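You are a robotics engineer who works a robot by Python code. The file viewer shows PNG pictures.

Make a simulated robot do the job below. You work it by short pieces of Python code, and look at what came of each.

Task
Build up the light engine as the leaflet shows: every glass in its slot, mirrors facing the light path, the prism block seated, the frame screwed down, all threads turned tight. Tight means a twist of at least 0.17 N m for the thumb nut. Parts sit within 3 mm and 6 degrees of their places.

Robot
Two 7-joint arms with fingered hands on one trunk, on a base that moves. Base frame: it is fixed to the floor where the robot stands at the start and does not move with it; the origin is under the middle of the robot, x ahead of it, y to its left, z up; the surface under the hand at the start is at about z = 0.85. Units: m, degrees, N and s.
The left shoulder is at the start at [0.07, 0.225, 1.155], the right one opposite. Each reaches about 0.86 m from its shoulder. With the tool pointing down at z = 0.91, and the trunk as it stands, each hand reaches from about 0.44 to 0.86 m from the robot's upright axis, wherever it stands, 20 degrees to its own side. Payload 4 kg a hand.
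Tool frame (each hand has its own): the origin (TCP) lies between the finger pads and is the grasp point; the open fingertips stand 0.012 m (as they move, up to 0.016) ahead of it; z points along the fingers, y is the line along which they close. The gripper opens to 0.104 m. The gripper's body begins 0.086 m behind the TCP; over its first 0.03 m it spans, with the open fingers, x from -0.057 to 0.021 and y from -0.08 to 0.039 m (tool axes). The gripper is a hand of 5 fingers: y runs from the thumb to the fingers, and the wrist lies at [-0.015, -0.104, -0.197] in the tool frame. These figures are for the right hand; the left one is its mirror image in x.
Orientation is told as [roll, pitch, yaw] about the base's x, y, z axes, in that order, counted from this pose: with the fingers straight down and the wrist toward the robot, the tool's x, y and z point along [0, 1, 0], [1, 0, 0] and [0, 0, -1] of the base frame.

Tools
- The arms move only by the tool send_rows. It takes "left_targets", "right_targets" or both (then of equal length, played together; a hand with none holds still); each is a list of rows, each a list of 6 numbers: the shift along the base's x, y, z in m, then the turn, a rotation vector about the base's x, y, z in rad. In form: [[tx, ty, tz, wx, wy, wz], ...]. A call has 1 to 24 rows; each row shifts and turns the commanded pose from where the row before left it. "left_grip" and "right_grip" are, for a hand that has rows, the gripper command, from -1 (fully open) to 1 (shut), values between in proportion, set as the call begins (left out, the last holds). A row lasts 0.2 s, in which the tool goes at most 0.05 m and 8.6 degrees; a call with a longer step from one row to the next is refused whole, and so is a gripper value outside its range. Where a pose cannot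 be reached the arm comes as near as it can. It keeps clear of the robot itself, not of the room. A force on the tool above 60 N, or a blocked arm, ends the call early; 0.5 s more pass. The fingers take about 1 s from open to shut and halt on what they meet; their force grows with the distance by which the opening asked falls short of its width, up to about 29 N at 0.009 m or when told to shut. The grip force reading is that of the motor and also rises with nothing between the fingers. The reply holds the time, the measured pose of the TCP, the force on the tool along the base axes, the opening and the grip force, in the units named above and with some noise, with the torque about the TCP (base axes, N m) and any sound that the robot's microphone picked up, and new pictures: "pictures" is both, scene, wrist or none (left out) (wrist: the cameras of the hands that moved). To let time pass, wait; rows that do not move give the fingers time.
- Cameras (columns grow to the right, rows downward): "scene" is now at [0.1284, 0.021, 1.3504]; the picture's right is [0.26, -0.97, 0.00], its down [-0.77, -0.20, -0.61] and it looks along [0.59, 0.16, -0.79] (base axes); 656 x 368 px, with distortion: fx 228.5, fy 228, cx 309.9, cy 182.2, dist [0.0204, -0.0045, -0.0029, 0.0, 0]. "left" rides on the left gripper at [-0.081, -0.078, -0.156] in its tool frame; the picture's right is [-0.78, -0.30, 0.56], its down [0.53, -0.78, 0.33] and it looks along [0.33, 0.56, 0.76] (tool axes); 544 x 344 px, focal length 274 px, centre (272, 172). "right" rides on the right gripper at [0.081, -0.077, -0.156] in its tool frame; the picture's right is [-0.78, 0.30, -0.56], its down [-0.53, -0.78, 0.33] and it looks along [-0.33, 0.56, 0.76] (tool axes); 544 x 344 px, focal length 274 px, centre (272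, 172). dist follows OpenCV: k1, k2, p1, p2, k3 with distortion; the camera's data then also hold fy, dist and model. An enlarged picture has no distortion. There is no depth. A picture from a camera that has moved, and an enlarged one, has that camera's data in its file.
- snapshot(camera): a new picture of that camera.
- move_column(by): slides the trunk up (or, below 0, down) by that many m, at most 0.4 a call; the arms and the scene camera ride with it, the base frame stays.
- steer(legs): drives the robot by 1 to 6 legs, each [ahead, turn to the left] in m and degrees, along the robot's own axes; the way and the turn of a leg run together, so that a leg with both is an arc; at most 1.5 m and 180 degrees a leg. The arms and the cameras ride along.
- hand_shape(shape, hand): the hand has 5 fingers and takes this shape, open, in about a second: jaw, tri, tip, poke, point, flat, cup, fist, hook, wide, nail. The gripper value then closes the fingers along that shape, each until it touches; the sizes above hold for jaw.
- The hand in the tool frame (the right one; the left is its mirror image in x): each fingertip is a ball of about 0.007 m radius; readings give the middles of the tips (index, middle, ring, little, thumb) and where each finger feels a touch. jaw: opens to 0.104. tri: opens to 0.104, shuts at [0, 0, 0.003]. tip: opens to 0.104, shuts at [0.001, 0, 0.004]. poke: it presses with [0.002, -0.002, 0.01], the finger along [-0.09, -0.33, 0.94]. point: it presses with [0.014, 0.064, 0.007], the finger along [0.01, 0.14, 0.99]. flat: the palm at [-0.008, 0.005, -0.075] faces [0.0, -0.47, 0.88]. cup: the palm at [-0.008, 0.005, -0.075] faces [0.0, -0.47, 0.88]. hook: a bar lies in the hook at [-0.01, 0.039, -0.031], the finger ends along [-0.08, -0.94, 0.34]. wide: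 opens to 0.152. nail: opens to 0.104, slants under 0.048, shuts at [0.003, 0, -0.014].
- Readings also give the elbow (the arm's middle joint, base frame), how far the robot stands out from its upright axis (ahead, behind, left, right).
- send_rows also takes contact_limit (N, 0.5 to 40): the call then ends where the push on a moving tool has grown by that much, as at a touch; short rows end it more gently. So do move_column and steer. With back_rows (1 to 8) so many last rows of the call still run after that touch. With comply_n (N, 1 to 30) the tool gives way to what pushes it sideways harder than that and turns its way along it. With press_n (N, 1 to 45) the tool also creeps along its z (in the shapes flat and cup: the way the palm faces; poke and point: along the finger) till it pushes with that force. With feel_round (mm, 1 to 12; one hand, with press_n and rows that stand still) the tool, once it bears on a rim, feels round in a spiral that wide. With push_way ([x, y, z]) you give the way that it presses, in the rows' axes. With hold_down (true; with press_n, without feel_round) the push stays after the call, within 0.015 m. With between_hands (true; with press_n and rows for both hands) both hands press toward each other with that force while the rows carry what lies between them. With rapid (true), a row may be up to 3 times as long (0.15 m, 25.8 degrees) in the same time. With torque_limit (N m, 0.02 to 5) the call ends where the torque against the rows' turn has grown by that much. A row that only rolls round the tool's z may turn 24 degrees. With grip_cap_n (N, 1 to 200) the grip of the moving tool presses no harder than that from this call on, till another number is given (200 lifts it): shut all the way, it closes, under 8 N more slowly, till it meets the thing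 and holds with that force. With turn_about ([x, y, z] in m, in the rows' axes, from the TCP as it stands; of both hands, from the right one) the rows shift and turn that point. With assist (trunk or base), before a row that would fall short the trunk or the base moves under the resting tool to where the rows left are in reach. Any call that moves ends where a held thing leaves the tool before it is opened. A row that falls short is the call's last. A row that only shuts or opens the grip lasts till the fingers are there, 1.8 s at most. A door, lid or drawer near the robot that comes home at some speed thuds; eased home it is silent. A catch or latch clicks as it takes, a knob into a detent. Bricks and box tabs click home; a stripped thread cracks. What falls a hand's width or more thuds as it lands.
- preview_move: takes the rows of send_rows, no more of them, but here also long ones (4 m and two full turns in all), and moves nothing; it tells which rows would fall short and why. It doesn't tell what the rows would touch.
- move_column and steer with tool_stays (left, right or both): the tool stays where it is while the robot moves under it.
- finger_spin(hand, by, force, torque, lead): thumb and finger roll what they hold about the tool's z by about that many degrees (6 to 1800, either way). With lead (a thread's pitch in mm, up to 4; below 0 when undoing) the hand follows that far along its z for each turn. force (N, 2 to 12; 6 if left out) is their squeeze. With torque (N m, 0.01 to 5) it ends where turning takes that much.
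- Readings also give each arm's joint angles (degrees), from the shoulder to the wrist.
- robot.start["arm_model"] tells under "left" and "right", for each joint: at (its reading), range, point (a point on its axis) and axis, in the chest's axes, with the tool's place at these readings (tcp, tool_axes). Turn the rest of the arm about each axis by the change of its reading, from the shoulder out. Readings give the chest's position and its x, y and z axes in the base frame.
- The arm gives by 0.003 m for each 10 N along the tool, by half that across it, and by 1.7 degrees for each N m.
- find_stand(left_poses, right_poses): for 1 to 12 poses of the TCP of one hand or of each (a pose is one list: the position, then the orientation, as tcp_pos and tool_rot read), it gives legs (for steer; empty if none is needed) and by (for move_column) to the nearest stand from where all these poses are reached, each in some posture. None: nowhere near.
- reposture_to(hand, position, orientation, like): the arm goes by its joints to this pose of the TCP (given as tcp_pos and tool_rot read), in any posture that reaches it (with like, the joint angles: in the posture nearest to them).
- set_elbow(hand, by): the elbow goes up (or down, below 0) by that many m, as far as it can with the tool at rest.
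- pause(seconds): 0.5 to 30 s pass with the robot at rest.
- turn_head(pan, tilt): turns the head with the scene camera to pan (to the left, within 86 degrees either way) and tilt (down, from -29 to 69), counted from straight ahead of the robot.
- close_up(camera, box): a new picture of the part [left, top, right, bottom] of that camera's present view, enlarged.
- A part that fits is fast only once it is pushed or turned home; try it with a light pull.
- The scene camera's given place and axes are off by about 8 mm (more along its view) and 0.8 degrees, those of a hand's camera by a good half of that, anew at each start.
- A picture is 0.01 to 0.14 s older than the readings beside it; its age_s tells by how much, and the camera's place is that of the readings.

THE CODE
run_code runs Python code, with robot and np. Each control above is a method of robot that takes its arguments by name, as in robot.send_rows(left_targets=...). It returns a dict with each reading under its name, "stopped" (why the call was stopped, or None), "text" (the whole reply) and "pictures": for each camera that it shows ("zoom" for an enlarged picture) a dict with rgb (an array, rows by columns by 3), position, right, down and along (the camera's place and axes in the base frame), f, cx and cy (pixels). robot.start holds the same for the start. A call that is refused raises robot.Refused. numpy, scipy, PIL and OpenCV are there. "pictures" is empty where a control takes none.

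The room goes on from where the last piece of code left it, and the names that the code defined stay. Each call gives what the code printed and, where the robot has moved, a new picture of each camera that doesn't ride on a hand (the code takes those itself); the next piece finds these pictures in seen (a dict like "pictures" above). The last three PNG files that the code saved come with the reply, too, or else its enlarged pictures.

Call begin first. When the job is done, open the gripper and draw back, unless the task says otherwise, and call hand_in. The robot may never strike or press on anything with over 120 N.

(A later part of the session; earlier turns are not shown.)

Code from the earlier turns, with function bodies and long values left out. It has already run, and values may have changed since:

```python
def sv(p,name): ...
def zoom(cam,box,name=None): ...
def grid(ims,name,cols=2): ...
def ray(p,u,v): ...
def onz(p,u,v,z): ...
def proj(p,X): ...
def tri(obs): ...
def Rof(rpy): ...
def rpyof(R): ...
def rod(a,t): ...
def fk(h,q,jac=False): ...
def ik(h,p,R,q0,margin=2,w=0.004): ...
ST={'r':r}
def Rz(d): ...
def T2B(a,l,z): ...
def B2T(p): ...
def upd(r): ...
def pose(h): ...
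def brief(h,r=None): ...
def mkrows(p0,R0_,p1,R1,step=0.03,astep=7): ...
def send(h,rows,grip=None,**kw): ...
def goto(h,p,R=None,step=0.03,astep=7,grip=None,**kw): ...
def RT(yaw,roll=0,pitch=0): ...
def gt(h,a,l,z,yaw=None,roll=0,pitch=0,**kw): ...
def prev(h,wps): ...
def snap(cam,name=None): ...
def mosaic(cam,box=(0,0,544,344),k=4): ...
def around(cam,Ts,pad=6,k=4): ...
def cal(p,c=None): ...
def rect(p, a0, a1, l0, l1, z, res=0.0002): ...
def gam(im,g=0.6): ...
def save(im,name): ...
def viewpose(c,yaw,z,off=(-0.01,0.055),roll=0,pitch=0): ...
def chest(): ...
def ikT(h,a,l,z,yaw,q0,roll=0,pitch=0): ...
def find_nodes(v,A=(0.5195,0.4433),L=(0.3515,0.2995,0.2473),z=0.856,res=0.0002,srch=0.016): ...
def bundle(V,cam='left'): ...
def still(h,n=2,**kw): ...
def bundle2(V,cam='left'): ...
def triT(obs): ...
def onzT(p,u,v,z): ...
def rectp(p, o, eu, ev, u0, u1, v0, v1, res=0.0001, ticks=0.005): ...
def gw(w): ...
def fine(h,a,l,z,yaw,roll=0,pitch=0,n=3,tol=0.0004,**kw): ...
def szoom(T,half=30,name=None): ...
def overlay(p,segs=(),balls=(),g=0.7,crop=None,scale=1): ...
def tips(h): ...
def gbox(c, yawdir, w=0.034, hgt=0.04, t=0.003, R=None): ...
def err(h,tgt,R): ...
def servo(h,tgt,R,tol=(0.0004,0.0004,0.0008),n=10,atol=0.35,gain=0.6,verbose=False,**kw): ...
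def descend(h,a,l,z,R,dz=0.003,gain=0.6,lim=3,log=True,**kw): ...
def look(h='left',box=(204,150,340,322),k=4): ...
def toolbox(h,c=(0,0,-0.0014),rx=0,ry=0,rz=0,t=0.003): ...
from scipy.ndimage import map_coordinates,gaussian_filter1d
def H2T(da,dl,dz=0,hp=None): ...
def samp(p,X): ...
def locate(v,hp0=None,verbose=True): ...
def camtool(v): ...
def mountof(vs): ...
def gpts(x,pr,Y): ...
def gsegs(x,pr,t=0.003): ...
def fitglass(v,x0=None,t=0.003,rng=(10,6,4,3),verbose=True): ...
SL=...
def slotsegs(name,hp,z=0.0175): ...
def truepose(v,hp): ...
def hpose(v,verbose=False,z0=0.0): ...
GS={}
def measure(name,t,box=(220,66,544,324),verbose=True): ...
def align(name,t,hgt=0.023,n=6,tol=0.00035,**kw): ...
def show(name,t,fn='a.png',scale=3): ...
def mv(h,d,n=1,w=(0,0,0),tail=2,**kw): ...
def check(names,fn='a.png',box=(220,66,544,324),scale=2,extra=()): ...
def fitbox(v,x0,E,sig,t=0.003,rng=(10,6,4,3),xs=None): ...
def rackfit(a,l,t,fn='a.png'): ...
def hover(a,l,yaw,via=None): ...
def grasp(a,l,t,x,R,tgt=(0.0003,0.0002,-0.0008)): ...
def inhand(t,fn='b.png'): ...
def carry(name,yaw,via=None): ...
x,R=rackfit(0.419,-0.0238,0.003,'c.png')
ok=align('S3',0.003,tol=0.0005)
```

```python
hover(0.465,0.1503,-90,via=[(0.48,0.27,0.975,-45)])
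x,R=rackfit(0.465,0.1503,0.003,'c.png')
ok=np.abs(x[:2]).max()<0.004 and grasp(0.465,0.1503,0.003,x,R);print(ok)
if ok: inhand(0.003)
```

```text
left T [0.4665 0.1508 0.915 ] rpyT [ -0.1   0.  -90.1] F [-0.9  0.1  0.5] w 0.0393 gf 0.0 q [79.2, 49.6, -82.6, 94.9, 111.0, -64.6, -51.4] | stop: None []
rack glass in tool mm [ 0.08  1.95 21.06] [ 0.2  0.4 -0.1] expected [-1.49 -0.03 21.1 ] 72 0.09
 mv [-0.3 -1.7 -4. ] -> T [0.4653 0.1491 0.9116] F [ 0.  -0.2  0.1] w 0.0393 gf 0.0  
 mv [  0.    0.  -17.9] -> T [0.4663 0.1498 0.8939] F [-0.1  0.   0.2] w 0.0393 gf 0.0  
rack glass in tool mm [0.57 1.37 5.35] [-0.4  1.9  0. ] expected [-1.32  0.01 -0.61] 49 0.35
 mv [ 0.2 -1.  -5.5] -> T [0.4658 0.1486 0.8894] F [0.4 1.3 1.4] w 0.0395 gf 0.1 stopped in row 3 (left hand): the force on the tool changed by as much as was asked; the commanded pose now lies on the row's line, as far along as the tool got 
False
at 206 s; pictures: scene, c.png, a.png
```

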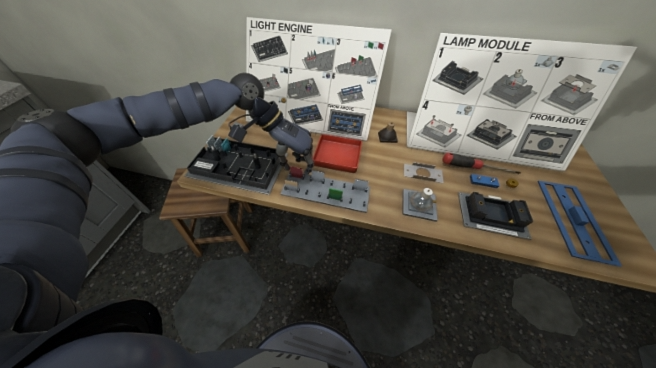

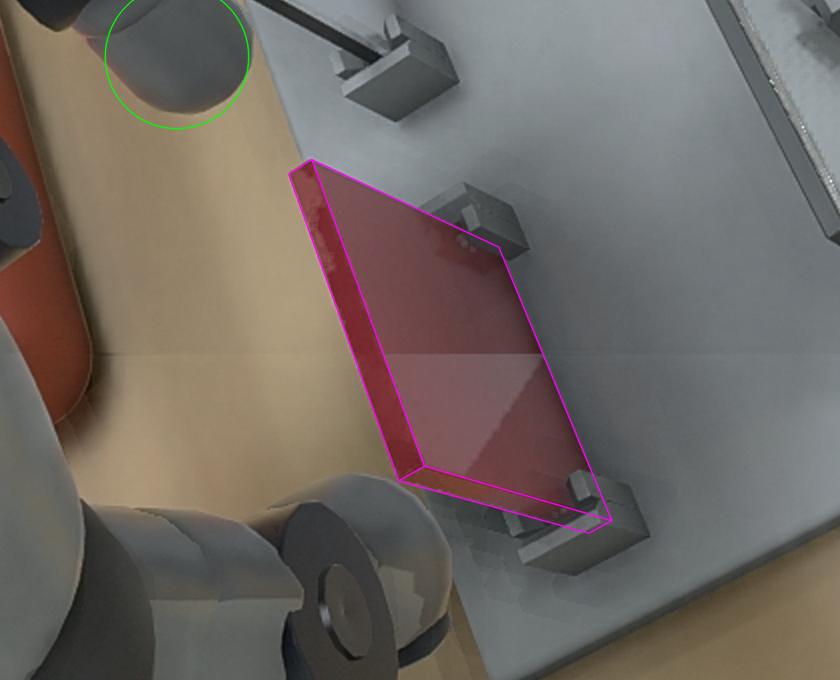

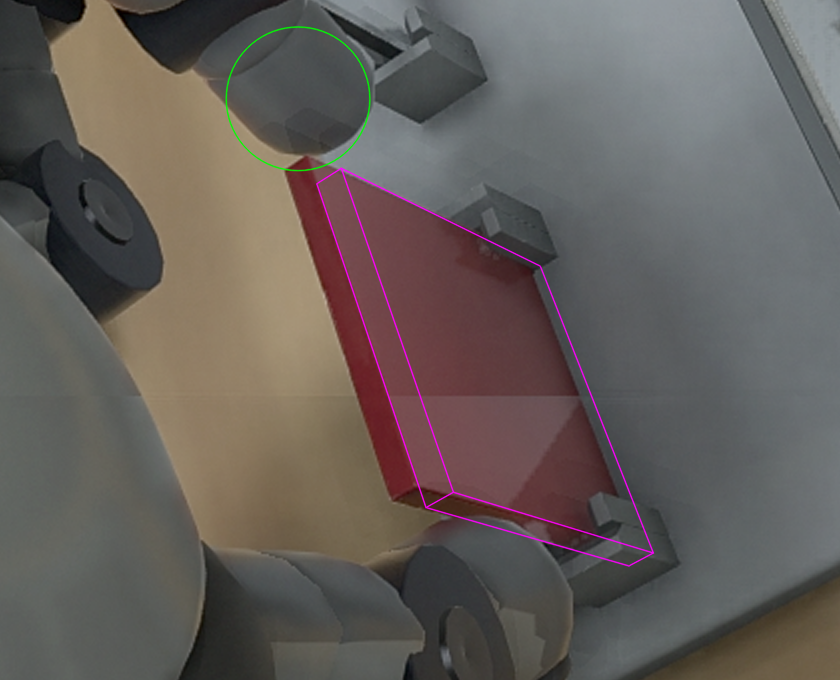

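```python
mv('left',(0,0.0008,0.0045),3)
def edgescore(v,x,E):
    q=cal(v);pr=camtool(v);im=v['rgb'].astype(np.float32);sc=[]
    for e0,e1 in E:
        e0=np.array(e0);e1=np.array(e1);n=max(3,int(np.linalg.norm(e1-e0)/0.001))
        c=proj(q,gpts(x,pr,e0+(e1-e0)*((np.arange(n)+.5)/n)[:,None]))-0.5
        d=(c[-1]-c[0])/np.linalg.norm(c[-1]-c[0]);nr=np.array([-d[1],d[0]])
        a,b=[np.stack([map_coordinates(im[...,k],[(c+s*1.8*nr)[:,1],(c+s*1.8*nr)[:,0]],order=1) for k in range(3)],1) for s in (1,-1)]
        sc.append(np.minimum(np.linalg.norm(a-b,axis=1),30))
    return np.concatenate(sc).mean()
def rackfit(a,l,t,fn='a.png'):
    v=mosaic('left',(220,140,356,312));p,R=camtool(v)
    x0=np.r_[R.T@(T2B(a,l,0.894)-p),0,0,0]
    E=[((-t/2,-0.012,0.04),(-t/2,0.012,0.04)),((-t/2,0.017,0.002),(-t/2,0.017,0.026)),((t/2,-0.016,0),(t/2,0.016,0)),((-t/2,-0.016,0),(-t/2,0.016,0)),((t/2,-0.017,0.002),(t/2,-0.017,0.026)),((-t/2,0.017,0),(t/2,0.017,0)),((-t/2,-0.017,0),(t/2,-0.017,0))]
    C=[]
    for dx in (-0.0015,0,0.0015):
        for dy in (-0.001,0.001):
            x,n,md=fitbox(v,x0,E,[.001,.001,.0004,0.5,1.5,0.7],t,rng=(6,4,3),xs=x0+[dx,dy,0,0,0,0])
            if abs(x[2]-x0[2])<0.002: C.append((edgescore(v,x,E),x,n,md))
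    sc,x,n,md=max(C,key=lambda c:c[0])
    print('rack glass in tool mm',(x[:3]*1000).round(2),x[3:].round(1),'expected',(x0[:3]*1000).round(2),n,'%.2f score %.1f'%(md,sc))
    save(overlay(v,[(s,(255,0,255)) for s in gsegs(x,(p,R),t)],crop=(T2B(a,l,0.885),420,340),scale=2),fn)
    return x,R
x,R=rackfit(0.465,0.1503,0.003)
szoom((0.45,0.12,0.89),22,'b.png');
```

```text
mv [0.  0.8 4.5] -> T [0.4669 0.1501 0.8931] F [ 0.  -0.1 -0.4] w 0.0398 gf 0.1  
rack glass in tool mm [-0.32  1.38  0.39] [ 0.2  0.3 -0.1] expected [-2.96 -0.19  0.51] 72 0.22 score 29.5
at 207 s; pictures: scene, a.png, b.png
```

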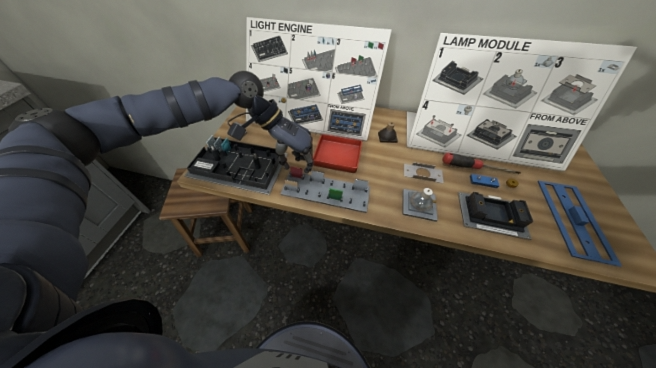

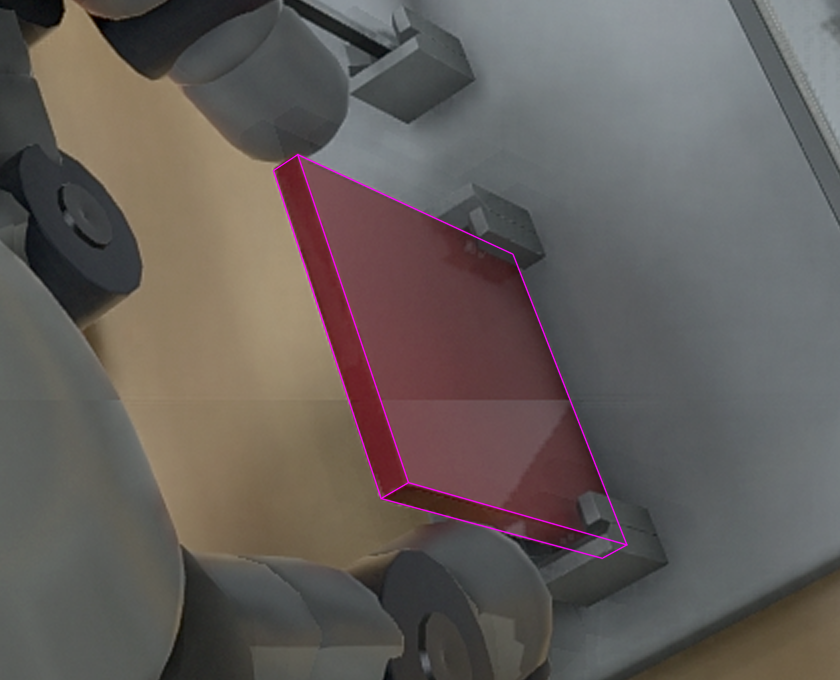

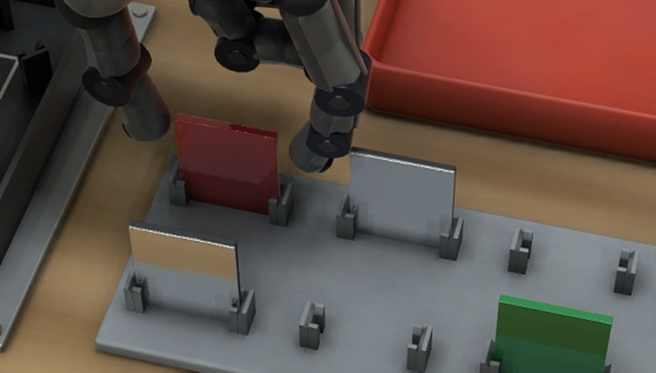

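```python
def grasp2(a,l,t,tgt=(0.0002,0.0002,-0.0008)):
    tgt=np.array(tgt)
    for i in range(5):
        x,R=rackfit(a,l,t);e=x[:3]-tgt
        if abs(e[0])<0.0005 and abs(e[1])<0.001 and abs(e[2])<0.0009: break
        if np.abs(e).max()>0.003: print('too far');return False
        r=mv('left',B2T(R@e)*0.9,1,contact_limit=2.5)
        if r['stopped']: return False
    else: return False
    r=send('left',[[0]*6]*4,grip=1,grip_cap_n=5);print('closed',r['left_grip_width'],r['left_finger_force'],r.get('left_touch'))
    tc=r.get('left_touch')
    if not tc or tc[0] is None or tc[4] is None or not 0.025<r['left_grip_width']<0.036: return False
    r=send('left',[[0,0,0.002,0,0,0]]*7+[[0,0,0.008,0,0,0]]*5+[[0]*6]);brief('left')
    return True
def grasp(a,l,t,x,R,tgt=(0.0002,0.0002,-0.0008)):
    d=B2T(R@(x[:3]-np.array(tgt)))
    mv('left',(d[0],d[1],-0.004),2,contact_limit=3,tail=1)
    r=mv('left',(0,0,d[2]+0.004),6,contact_limit=2.5)
    if r['stopped']: return False
    return grasp2(a,l,t,tgt)
ok=grasp2(0.465,0.1503,0.003);print(ok)
if ok: inhand(0.003)
print(prev('left',[(0.48,0.25,0.975,-20),(0.511,0.347,0.975,45),(0.511,0.347,0.895,45)]))
```

```text
rack glass in tool mm [-0.31  1.4   0.41] [ 0.2  0.3 -0.1] expected [-2.96 -0.19  0.51] 72 0.16 score 29.4
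 mv [-0.5 -1.1 -1.1] -> T [0.4661 0.1482 0.8939] F [-0.2  0.  -0.1] w 0.0398 gf 0.1  
rack glass in tool mm [ 0.06 -0.02 -0.91] [ 0.2  0.3 -0.2] expected [-2.15 -1.05 -0.99] 69 0.21 score 26.7
closed 0.0306 5.0 [[-0.0004, 0.0171, 0.0039], None, None, None, [0.0004, -0.0166, 0.0026]]
left T [0.4665 0.1482 0.9475] rpyT [  0.    0.  -90.1] F [ 0.4 -0.5  0.3] w 0.0306 gf 5.0 q [81.0, 49.4, -79.7, 95.6, 111.4, -68.1, -48.6] | stop: None ['left_touch: [[0.0002, 0.0178, 0.0034], -, -, -, [0.0002, -0.0172, 0.0029]]']
True
glass in tool mm [ 0.07  1.85 -1.77] deg [ 2.6  0.2 -0.1] bottom [ 0.17  0.05 38.19] n 60 med 0.04
every row is in reach
left fingertips at the last pose, as now bent (base frame): [[0.356, 0.53, 0.891], [0.339, 0.511, 0.952], [0.322, 0.515, 0.959], [0.312, 0.519, 0.964], [0.338, 0.489, 0.892]]
at 213 s; pictures: scene, a.png, b.png
```

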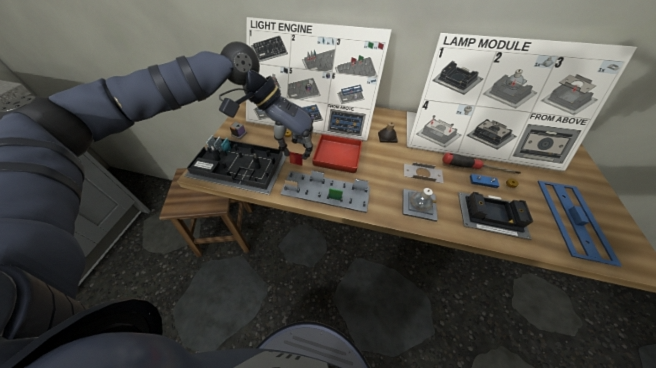

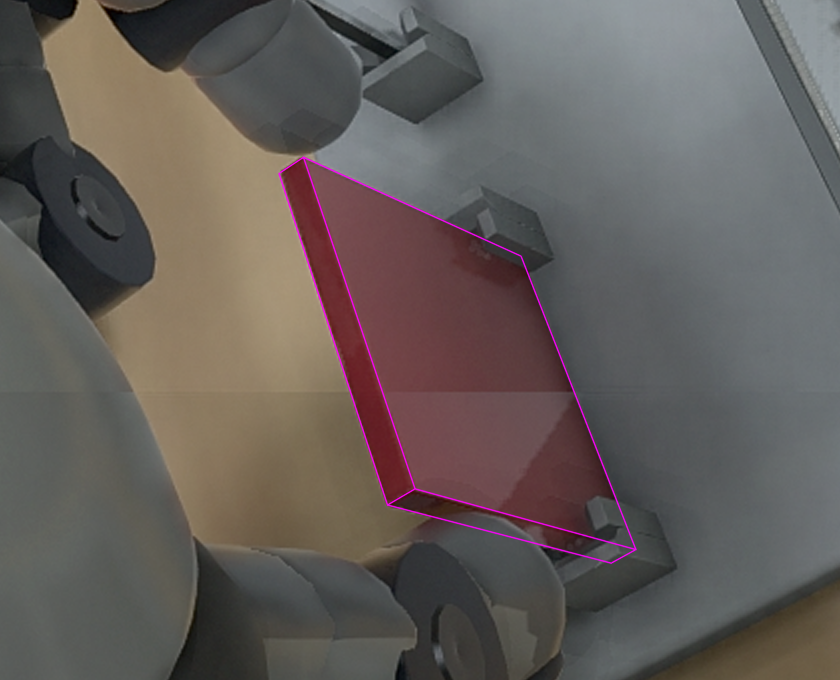

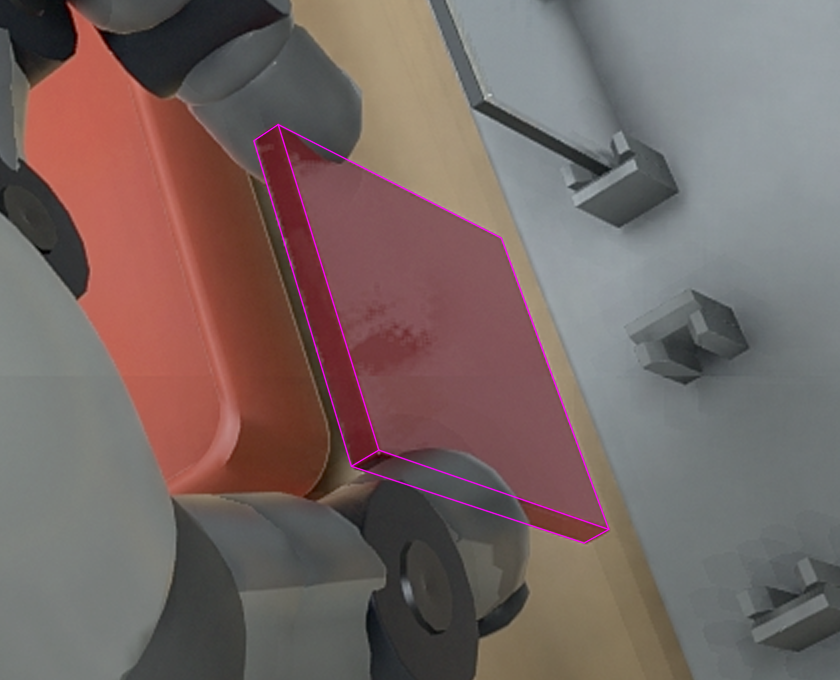

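```python
carry('red',45,via=[(0.48,0.25,0.975,-20)])
ok=align('red',0.003,tol=0.0005,box=(136,86,544,344));print(ok);show('red',0.003,'b.png',2)
if ok:
    mv('left',(0,0,-0.012),8,contact_limit=2)
    measure('red',0.003,box=(136,86,544,344));show('red',0.003,scale=2);print(ST['r'].get('left_touch'))
```

```text
left T [0.5116 0.3482 0.9346] rpyT [-0.6  0.2 45.1] F [-0.1 -0.5 -0.6] w 0.0306 gf 4.8 q [84.7, 60.5, -87.4, 107.7, 50.1, -90.2, 93.0] | stop: None ['left_touch: [[0.0002, 0.0166, 0.0038], -, -, -, [0.0001, -0.0175, 0.0024]]']
cam corr mm [-0.1  -0.37 -0.09] deg [ 0.19 -0.23  0.12] n 69 78 med 0.009
glass in tool mm [ 0.02  1.79 -1.84] deg [2.4 0.1 0. ] bottom [ 0.1   0.1  38.13] n 60 med 0.10
red bottom: along -0.26 across -0.28 height 37.99 mm; rot err [ 2.1 -1.3 -0.2]
red bottom: along 0.23 across 1.08 height 22.40 mm; rot err [-0.1 -0.1  0.1]
red bottom: along 0.01 across -0.28 height 23.66 mm; rot err [-0.  -0.1  0.1]
True
 mv [  0.   0. -12.] -> T [0.5115 0.3466 0.9086] F [-0.3 -0.2  0.1] w 0.0306 gf 5.2  
cam corr mm [-1.39  0.12  0.09] deg [ 0.04 -0.2   0.03] n 58 63 med 0.012
glass in tool mm [-0.41  1.64 -2.04] deg [2.3 3.2 0.2] bottom [ 1.82  0.07 37.87] n 60 med 0.22
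red bottom: along 0.70 across 0.79 height 12.08 mm; rot err [-2.6 -2.2  0.1]
[[0.0, 0.0168, 0.004], None, None, None, [-0.0007, -0.017, 0.0034]]
at 226 s; pictures: scene, b.png, a.png
```

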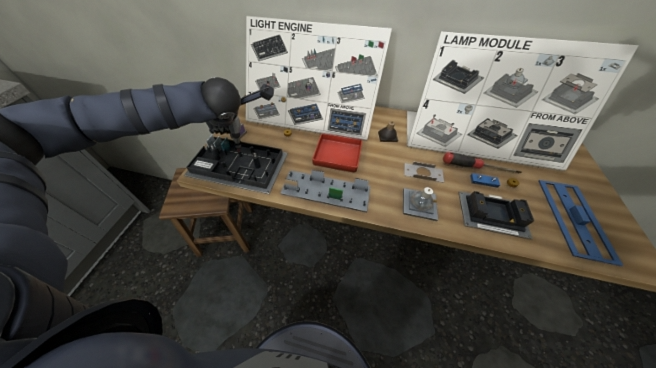

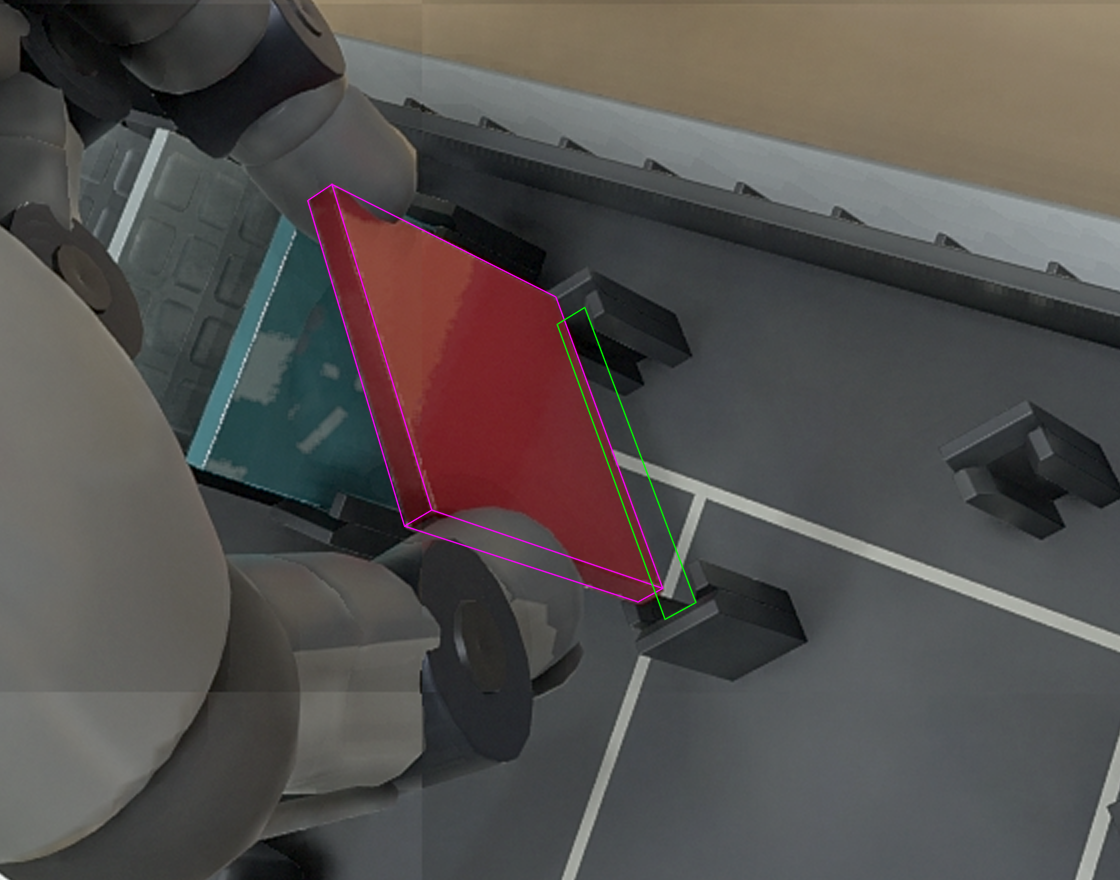

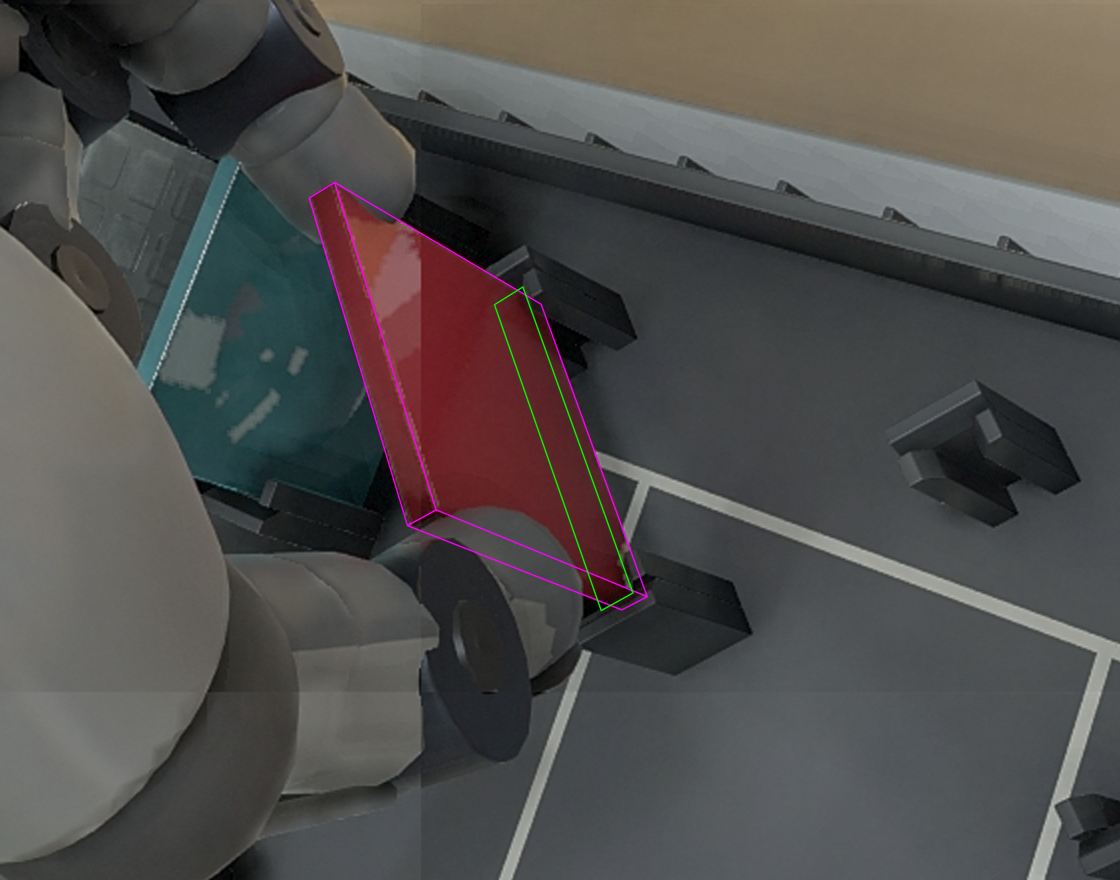

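```python
def finish(name,t,hend=0.0012,box=(136,86,544,344),w=0.039):
    pr=camtool(GS['v']);gx=GS['gx'];c=H2T(*SL[name][:2])
    top=B2T(gpts(gx,pr,[0,0,0.005])[0]);b=B2T(gpts(gx,pr,[0,0,0.04])[0])
    d=(c-top)[:2]*0.8;h=b[2]-c[2]
    if h>0.0145 or np.linalg.norm(b[:2]-c[:2])>0.0016: print('not in slot');return False
    r=mv('left',(d[0],d[1],-0.003),3,contact_limit=2.5,tail=1)
    if r['stopped']: return False
    r=mv('left',(0,0,-(h-0.003-hend)),5,contact_limit=2.5)
    b,c,_,_=measure(name,t,box=box,verbose=False);show(name,t,'b.png',2)
    if b[2]-c[2]>hend+0.003: return False
    r=still('left',4,grip=gw(w));brief('left')
    mv('left',(0,0,0.018),5,contact_limit=3)
    mv('left',(0,0,0.025),2)
    return True
if finish('red',0.003): v=check(['S3','red'],'c.png',box=(136,86,544,344))
```

```text
mv [-1.   0.4 -3. ] -> T [0.51   0.3454 0.9036] F [0.2 0.5 0.5] w 0.0306 gf 5.3  
 mv [ 0.   0.  -7.9] -> T [0.5112 0.3469 0.898 ] F [ 0.1 -0.3  0.4] w 0.0308 gf 4.7  
red bottom: along 1.26 across 1.16 height 0.34 mm; rot err [-0.5 -0.4 -0.3]
left T [0.5104 0.3471 0.8967] rpyT [ 0.3 -2.2 44.8] F [-0.7 -0.2  0.2] w 0.0392 gf 0.1 q [80.3, 59.7, -89.4, 108.3, 43.7, -88.3, 96.7] | stop: None []
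 mv [ 0.  0. 18.] -> T [0.5097 0.3478 0.9155] F [-0.1 -0.3  0. ] w 0.0392 gf 0.1  
 mv [ 0.  0. 25.] -> T [0.5102 0.3468 0.9394] F [-0.3  0.2  0.4] w 0.0392 gf 0.1  
cam corr mm [-0.84 -0.29  0.44] deg [ 0.16 -0.31  0.02] n 60 73 med 0.011
at 233 s; pictures: scene, b.png, c.png
```

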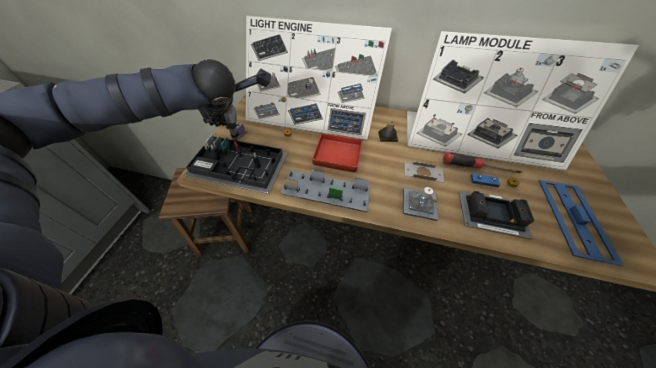

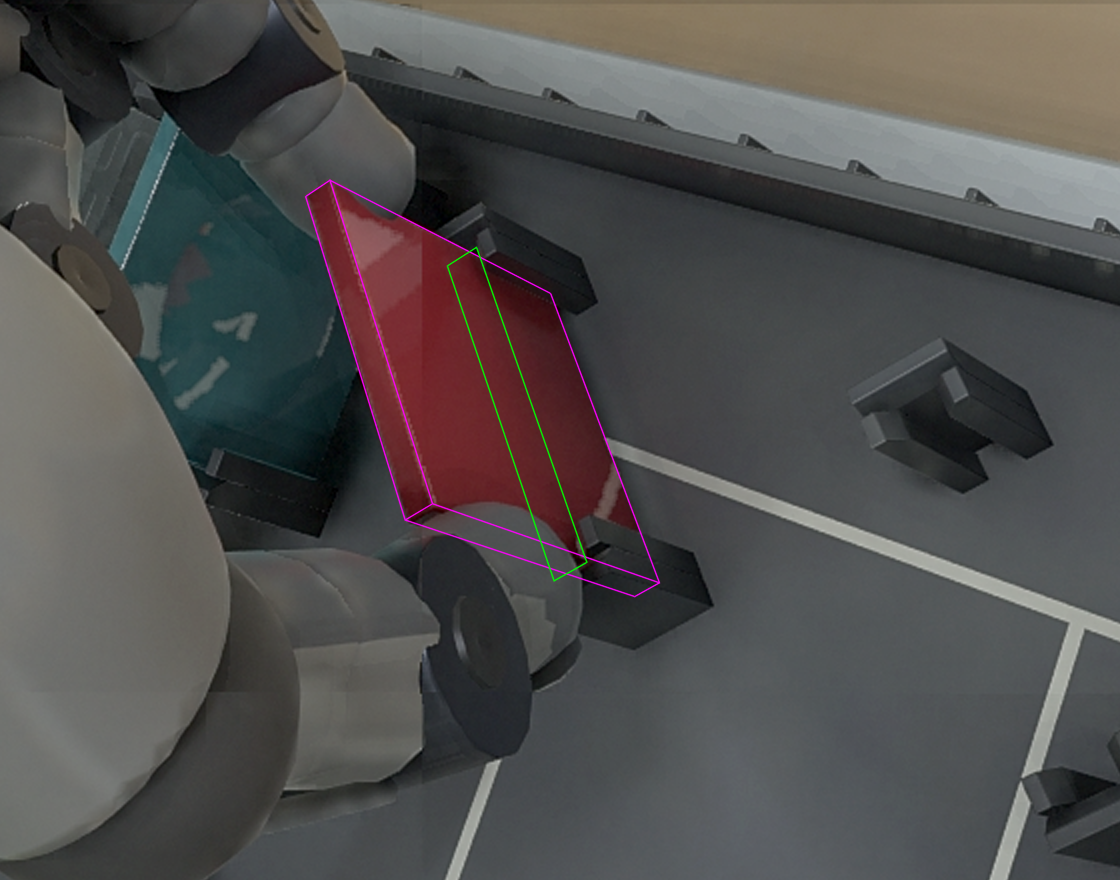

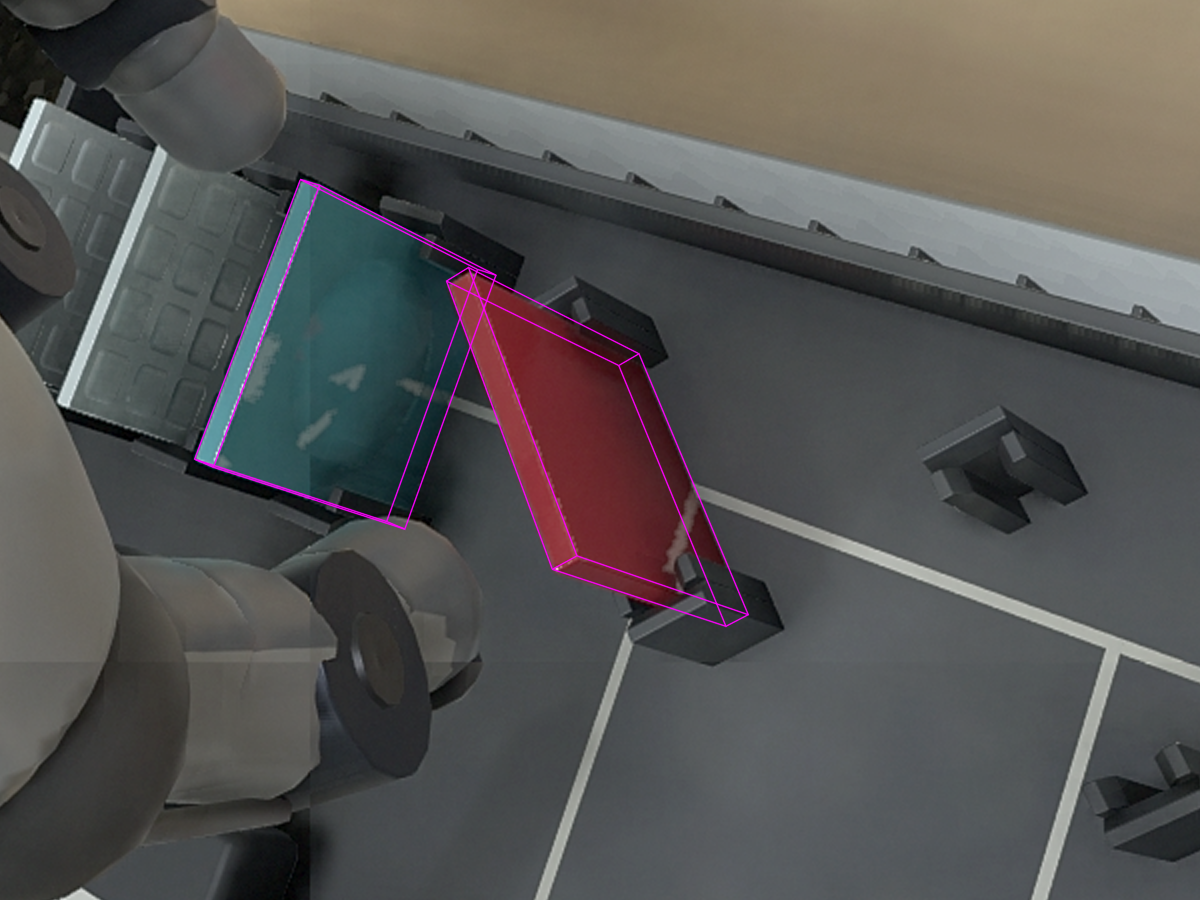

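```python
hover(0.419,0.0342,-90,via=[(0.48,0.25,0.975,-20)])
x,R=rackfit(0.419,0.0342,0.003,'c.png')
ok=np.abs(x[:2]).max()<0.004 and grasp(0.419,0.0342,0.003,x,R);print(ok)
if ok: inhand(0.003)
```

```text
left T [0.4193 0.0344 0.9154] rpyT [ -0.1  -0.1 -89.8] F [ 0.5 -0.6  0.6] w 0.0396 gf 0.0 q [79.9, 38.6, -84.8, 104.5, 98.9, -57.3, -28.8] | stop: None []
rack glass in tool mm [-0.31  0.14 21.83] [0.3 0.3 0.3] expected [-0.26 -1.21 21.97] 72 0.06 score 26.0
 mv [-0.5 -0.  -4. ] -> T [0.4201 0.0331 0.9119] F [ 0.4 -0.3 -1. ] w 0.0396 gf 0.0  
 mv [  0.    0.  -18.6] -> T [0.4192 0.0324 0.8929] F [-0.4  0.2  0.3] w 0.0396 gf 0.1  
rack glass in tool mm [ 0.65  0.64 -0.54] [0.2 0.1 0.2] expected [-0.78 -1.28 -0.64] 67 0.23 score 25.2
closed 0.0287 5.3 [[0.0009, 0.0158, 0.0036], None, None, None, [0.0002, -0.0174, 0.0022]]
left T [0.4184 0.0333 0.9479] rpyT [ -0.1  -0.1 -89.8] F [-0.2  0.6  0.3] w 0.0287 gf 5.1 q [82.0, 38.5, -82.0, 105.1, 100.7, -60.7, -27.1] | stop: None ['left_touch: [[-0.0003, 0.0169, 0.004], -, -, -, [0.0002, -0.0188, 0.0031]]']
True
glass in tool mm [-0.14  1.13 -1.05] deg [1.2 0.4 0.1] bottom [ 0.14  0.26 38.94] n 60 med 0.01
at 250 s; pictures: scene, c.png, a.png, b.png
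```

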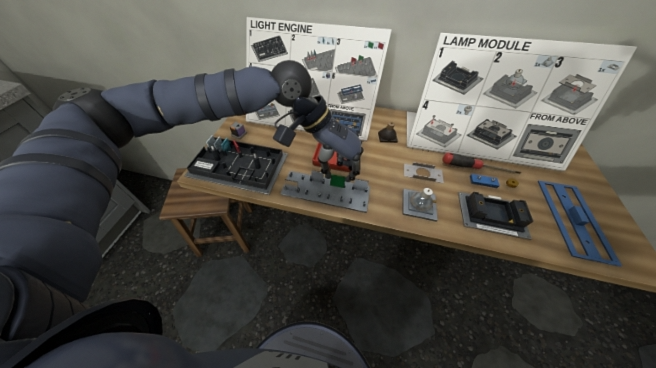

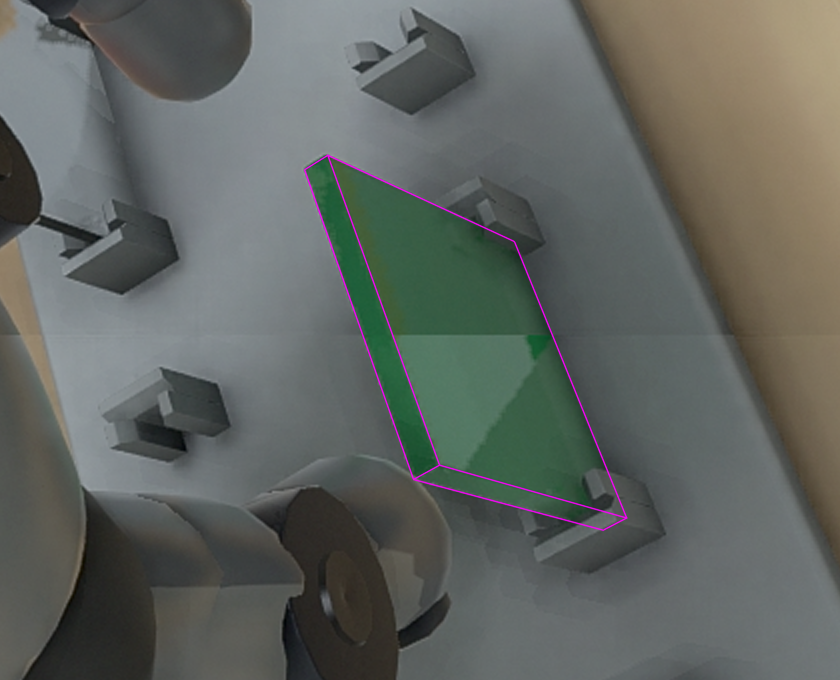

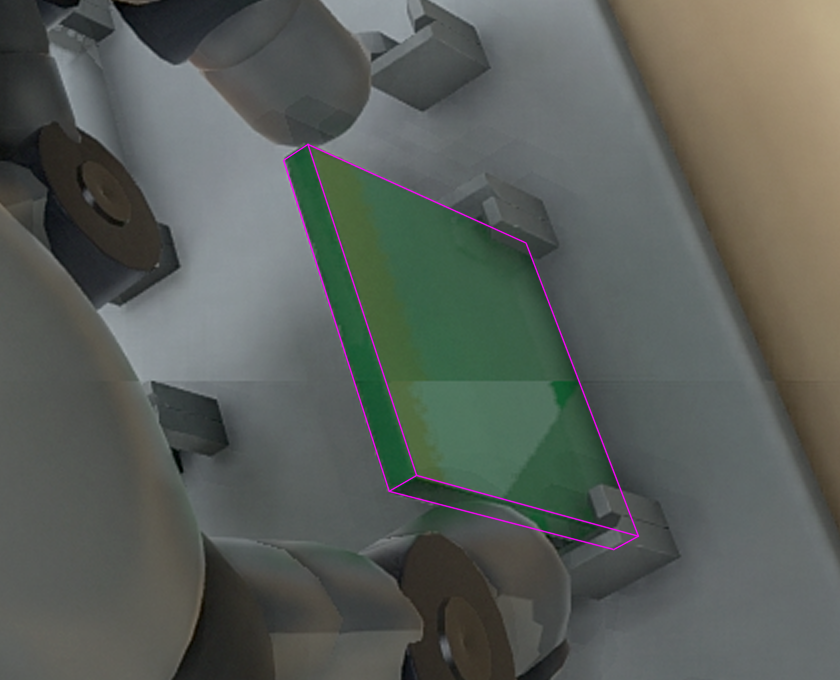

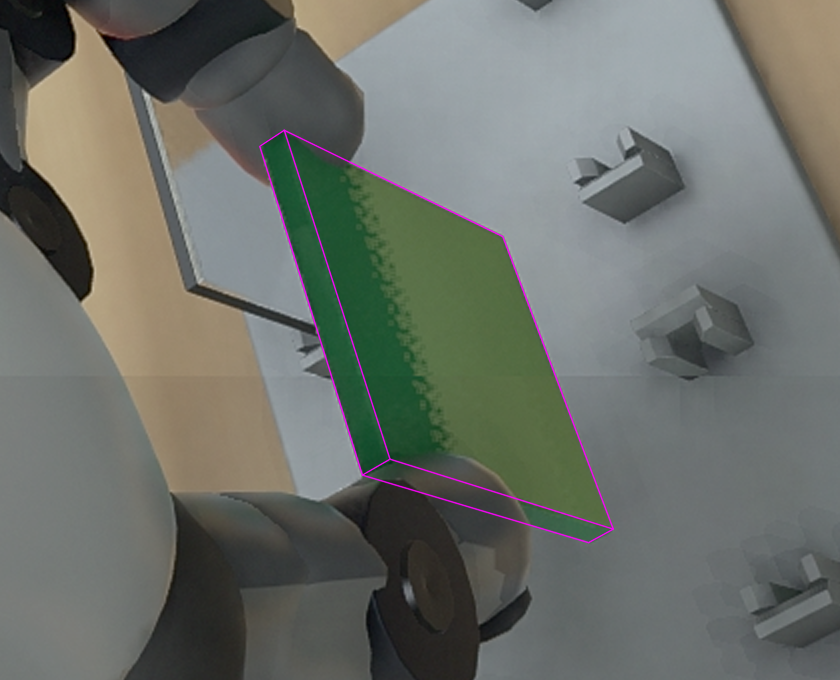

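```python
BX=(136,86,544,344)
carry('green',45,via=[(0.48,0.22,0.975,-20)])
ok=align('green',0.003,tol=0.0005,box=BX);print(ok);show('green',0.003,'b.png',2)
if ok:
    mv('left',(0,0,-0.012),8,contact_limit=2)
    measure('green',0.003,box=BX);show('green',0.003,scale=2);print(ST['r'].get('left_touch'))
```

```text
left T [0.5113 0.2951 0.936 ] rpyT [ 0.2  0.1 44.8] F [-0.3 -0.8 -0.3] w 0.0287 gf 5.2 q [83.3, 53.3, -85.6, 108.6, 49.5, -96.7, 98.0] | stop: None ['left_touch: [[0.0, 0.0152, 0.0037], -, -, -, [0.0005, -0.0182, 0.0024]]']
cam corr mm [-0.36 -0.12  0.19] deg [-0.   -0.29  0.  ] n 67 66 med 0.011
glass in tool mm [-0.05  1.03 -1.17] deg [1.1 0.1 0.4] bottom [ 0.02  0.26 38.82] n 60 med 0.03
green bottom: along -0.79 across 0.51 height 37.35 mm; rot err [ 0.6 -0.8  0.4]
green bottom: along -0.39 across -0.11 height 23.19 mm; rot err [ 0.3  0.  -0.2]
True
 mv [  0.   0. -12.] -> T [0.5108 0.2954 0.907 ] F [-0.2 -0.  -0.3] w 0.0274 gf 4.7  
cam corr mm [-1.1   0.9   0.32] deg [ 0.16 -0.18  0.01] n 52 52 med 0.010
glass in tool mm [-0.63  1.41 -2.21] deg [ 2.1  2.1 -0.8] bottom [ 0.81 -0.11 37.74] n 58 med 0.27
green bottom: along 0.09 across 0.42 height 11.92 mm; rot err [-0.3 -2.1 -1.3]
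[[0.0013, 0.0169, 0.004], None, None, None, [-0.0005, -0.0165, 0.0029]]
at 262 s; pictures: scene, b.png, a.png
```

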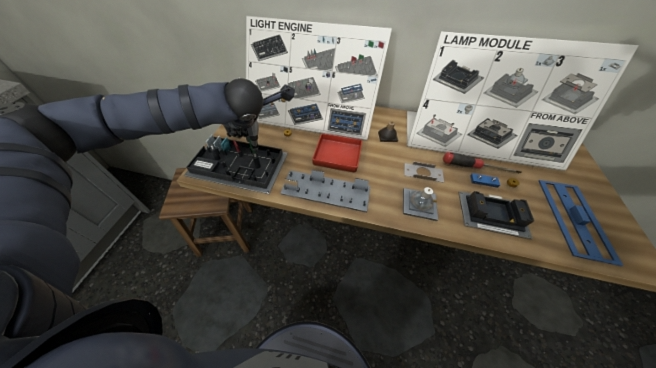

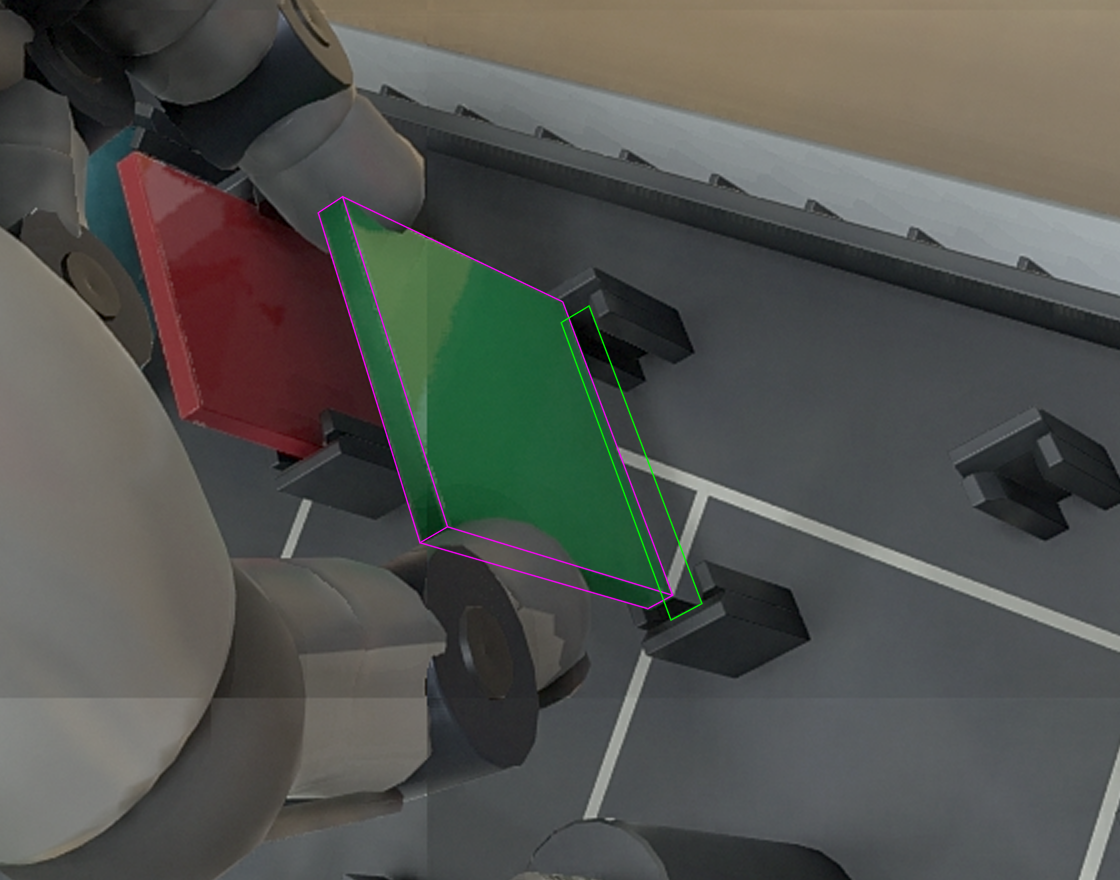

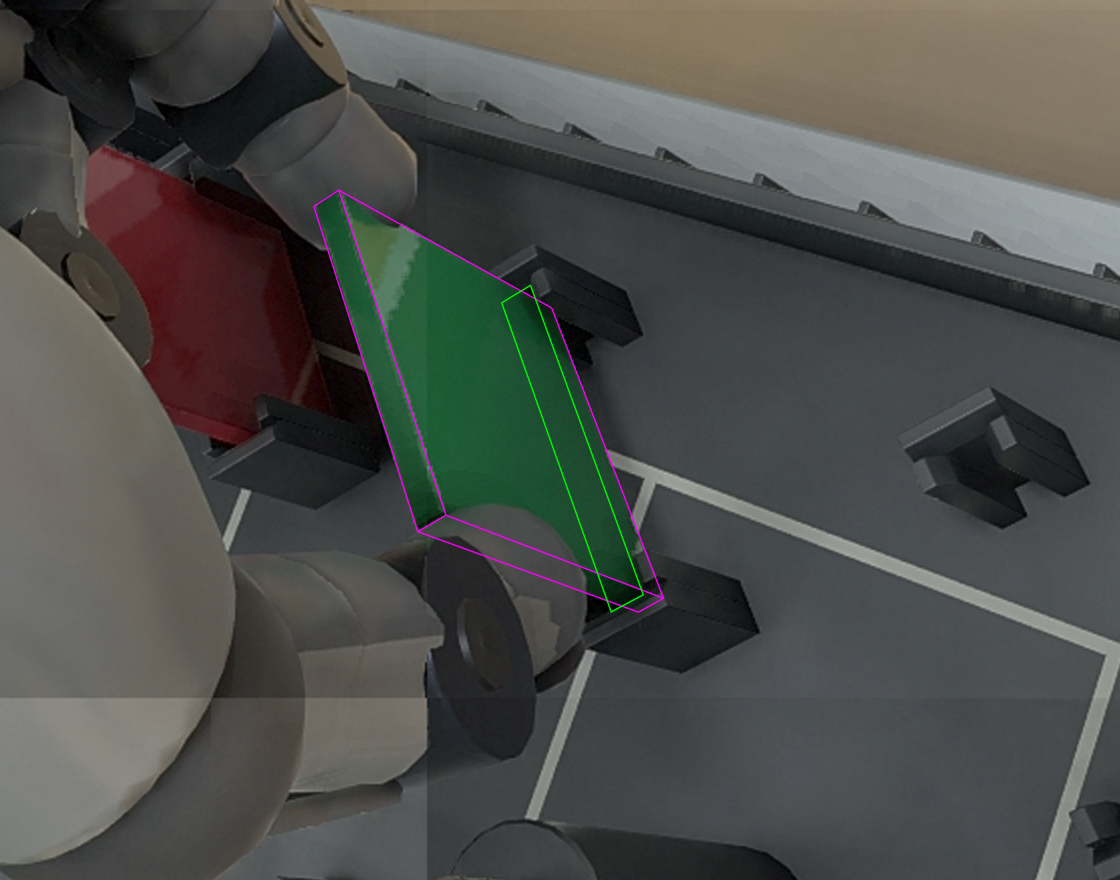

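```python
if finish('green',0.003,hend=0.005,w=0.038): v=check(['red','green'],'c.png',box=BX)
```

```text
mv [-0.8 -0.1 -3. ] -> T [0.5102 0.2959 0.9058] F [ 0.7 -0.3  0.1] w 0.0272 gf 4.5  
 mv [ 0.   0.  -3.9] -> T [0.5112 0.2948 0.9013] F [ 0.8  0.9 -0.1] w 0.0271 gf 5.2  
green bottom: along 0.88 across 0.89 height 4.18 mm; rot err [-0.3  0.6 -1.1]
left T [0.5112 0.2945 0.9013] rpyT [-0.2 -0.8 45.5] F [-0.   0.5 -0.6] w 0.0367 gf 0.1 q [79.5, 53.1, -86.9, 108.4, 45.3, -94.2, 100.9] | stop: None []
 mv [ 0.  0. 18.] -> T [0.5108 0.2962 0.9187] F [ 0.1 -0.1 -0.1] w 0.0367 gf 0.1  
 mv [ 0.  0. 25.] -> T [0.5106 0.2946 0.9439] F [-0.1 -0.1  0.1] w 0.0367 gf 0.1  
cam corr mm [-1.31  0.17 -1.31] deg [ 0.02 -0.26 -0.01] n 70 66 med 0.013
at 269 s; pictures: scene, b.png, c.png
```

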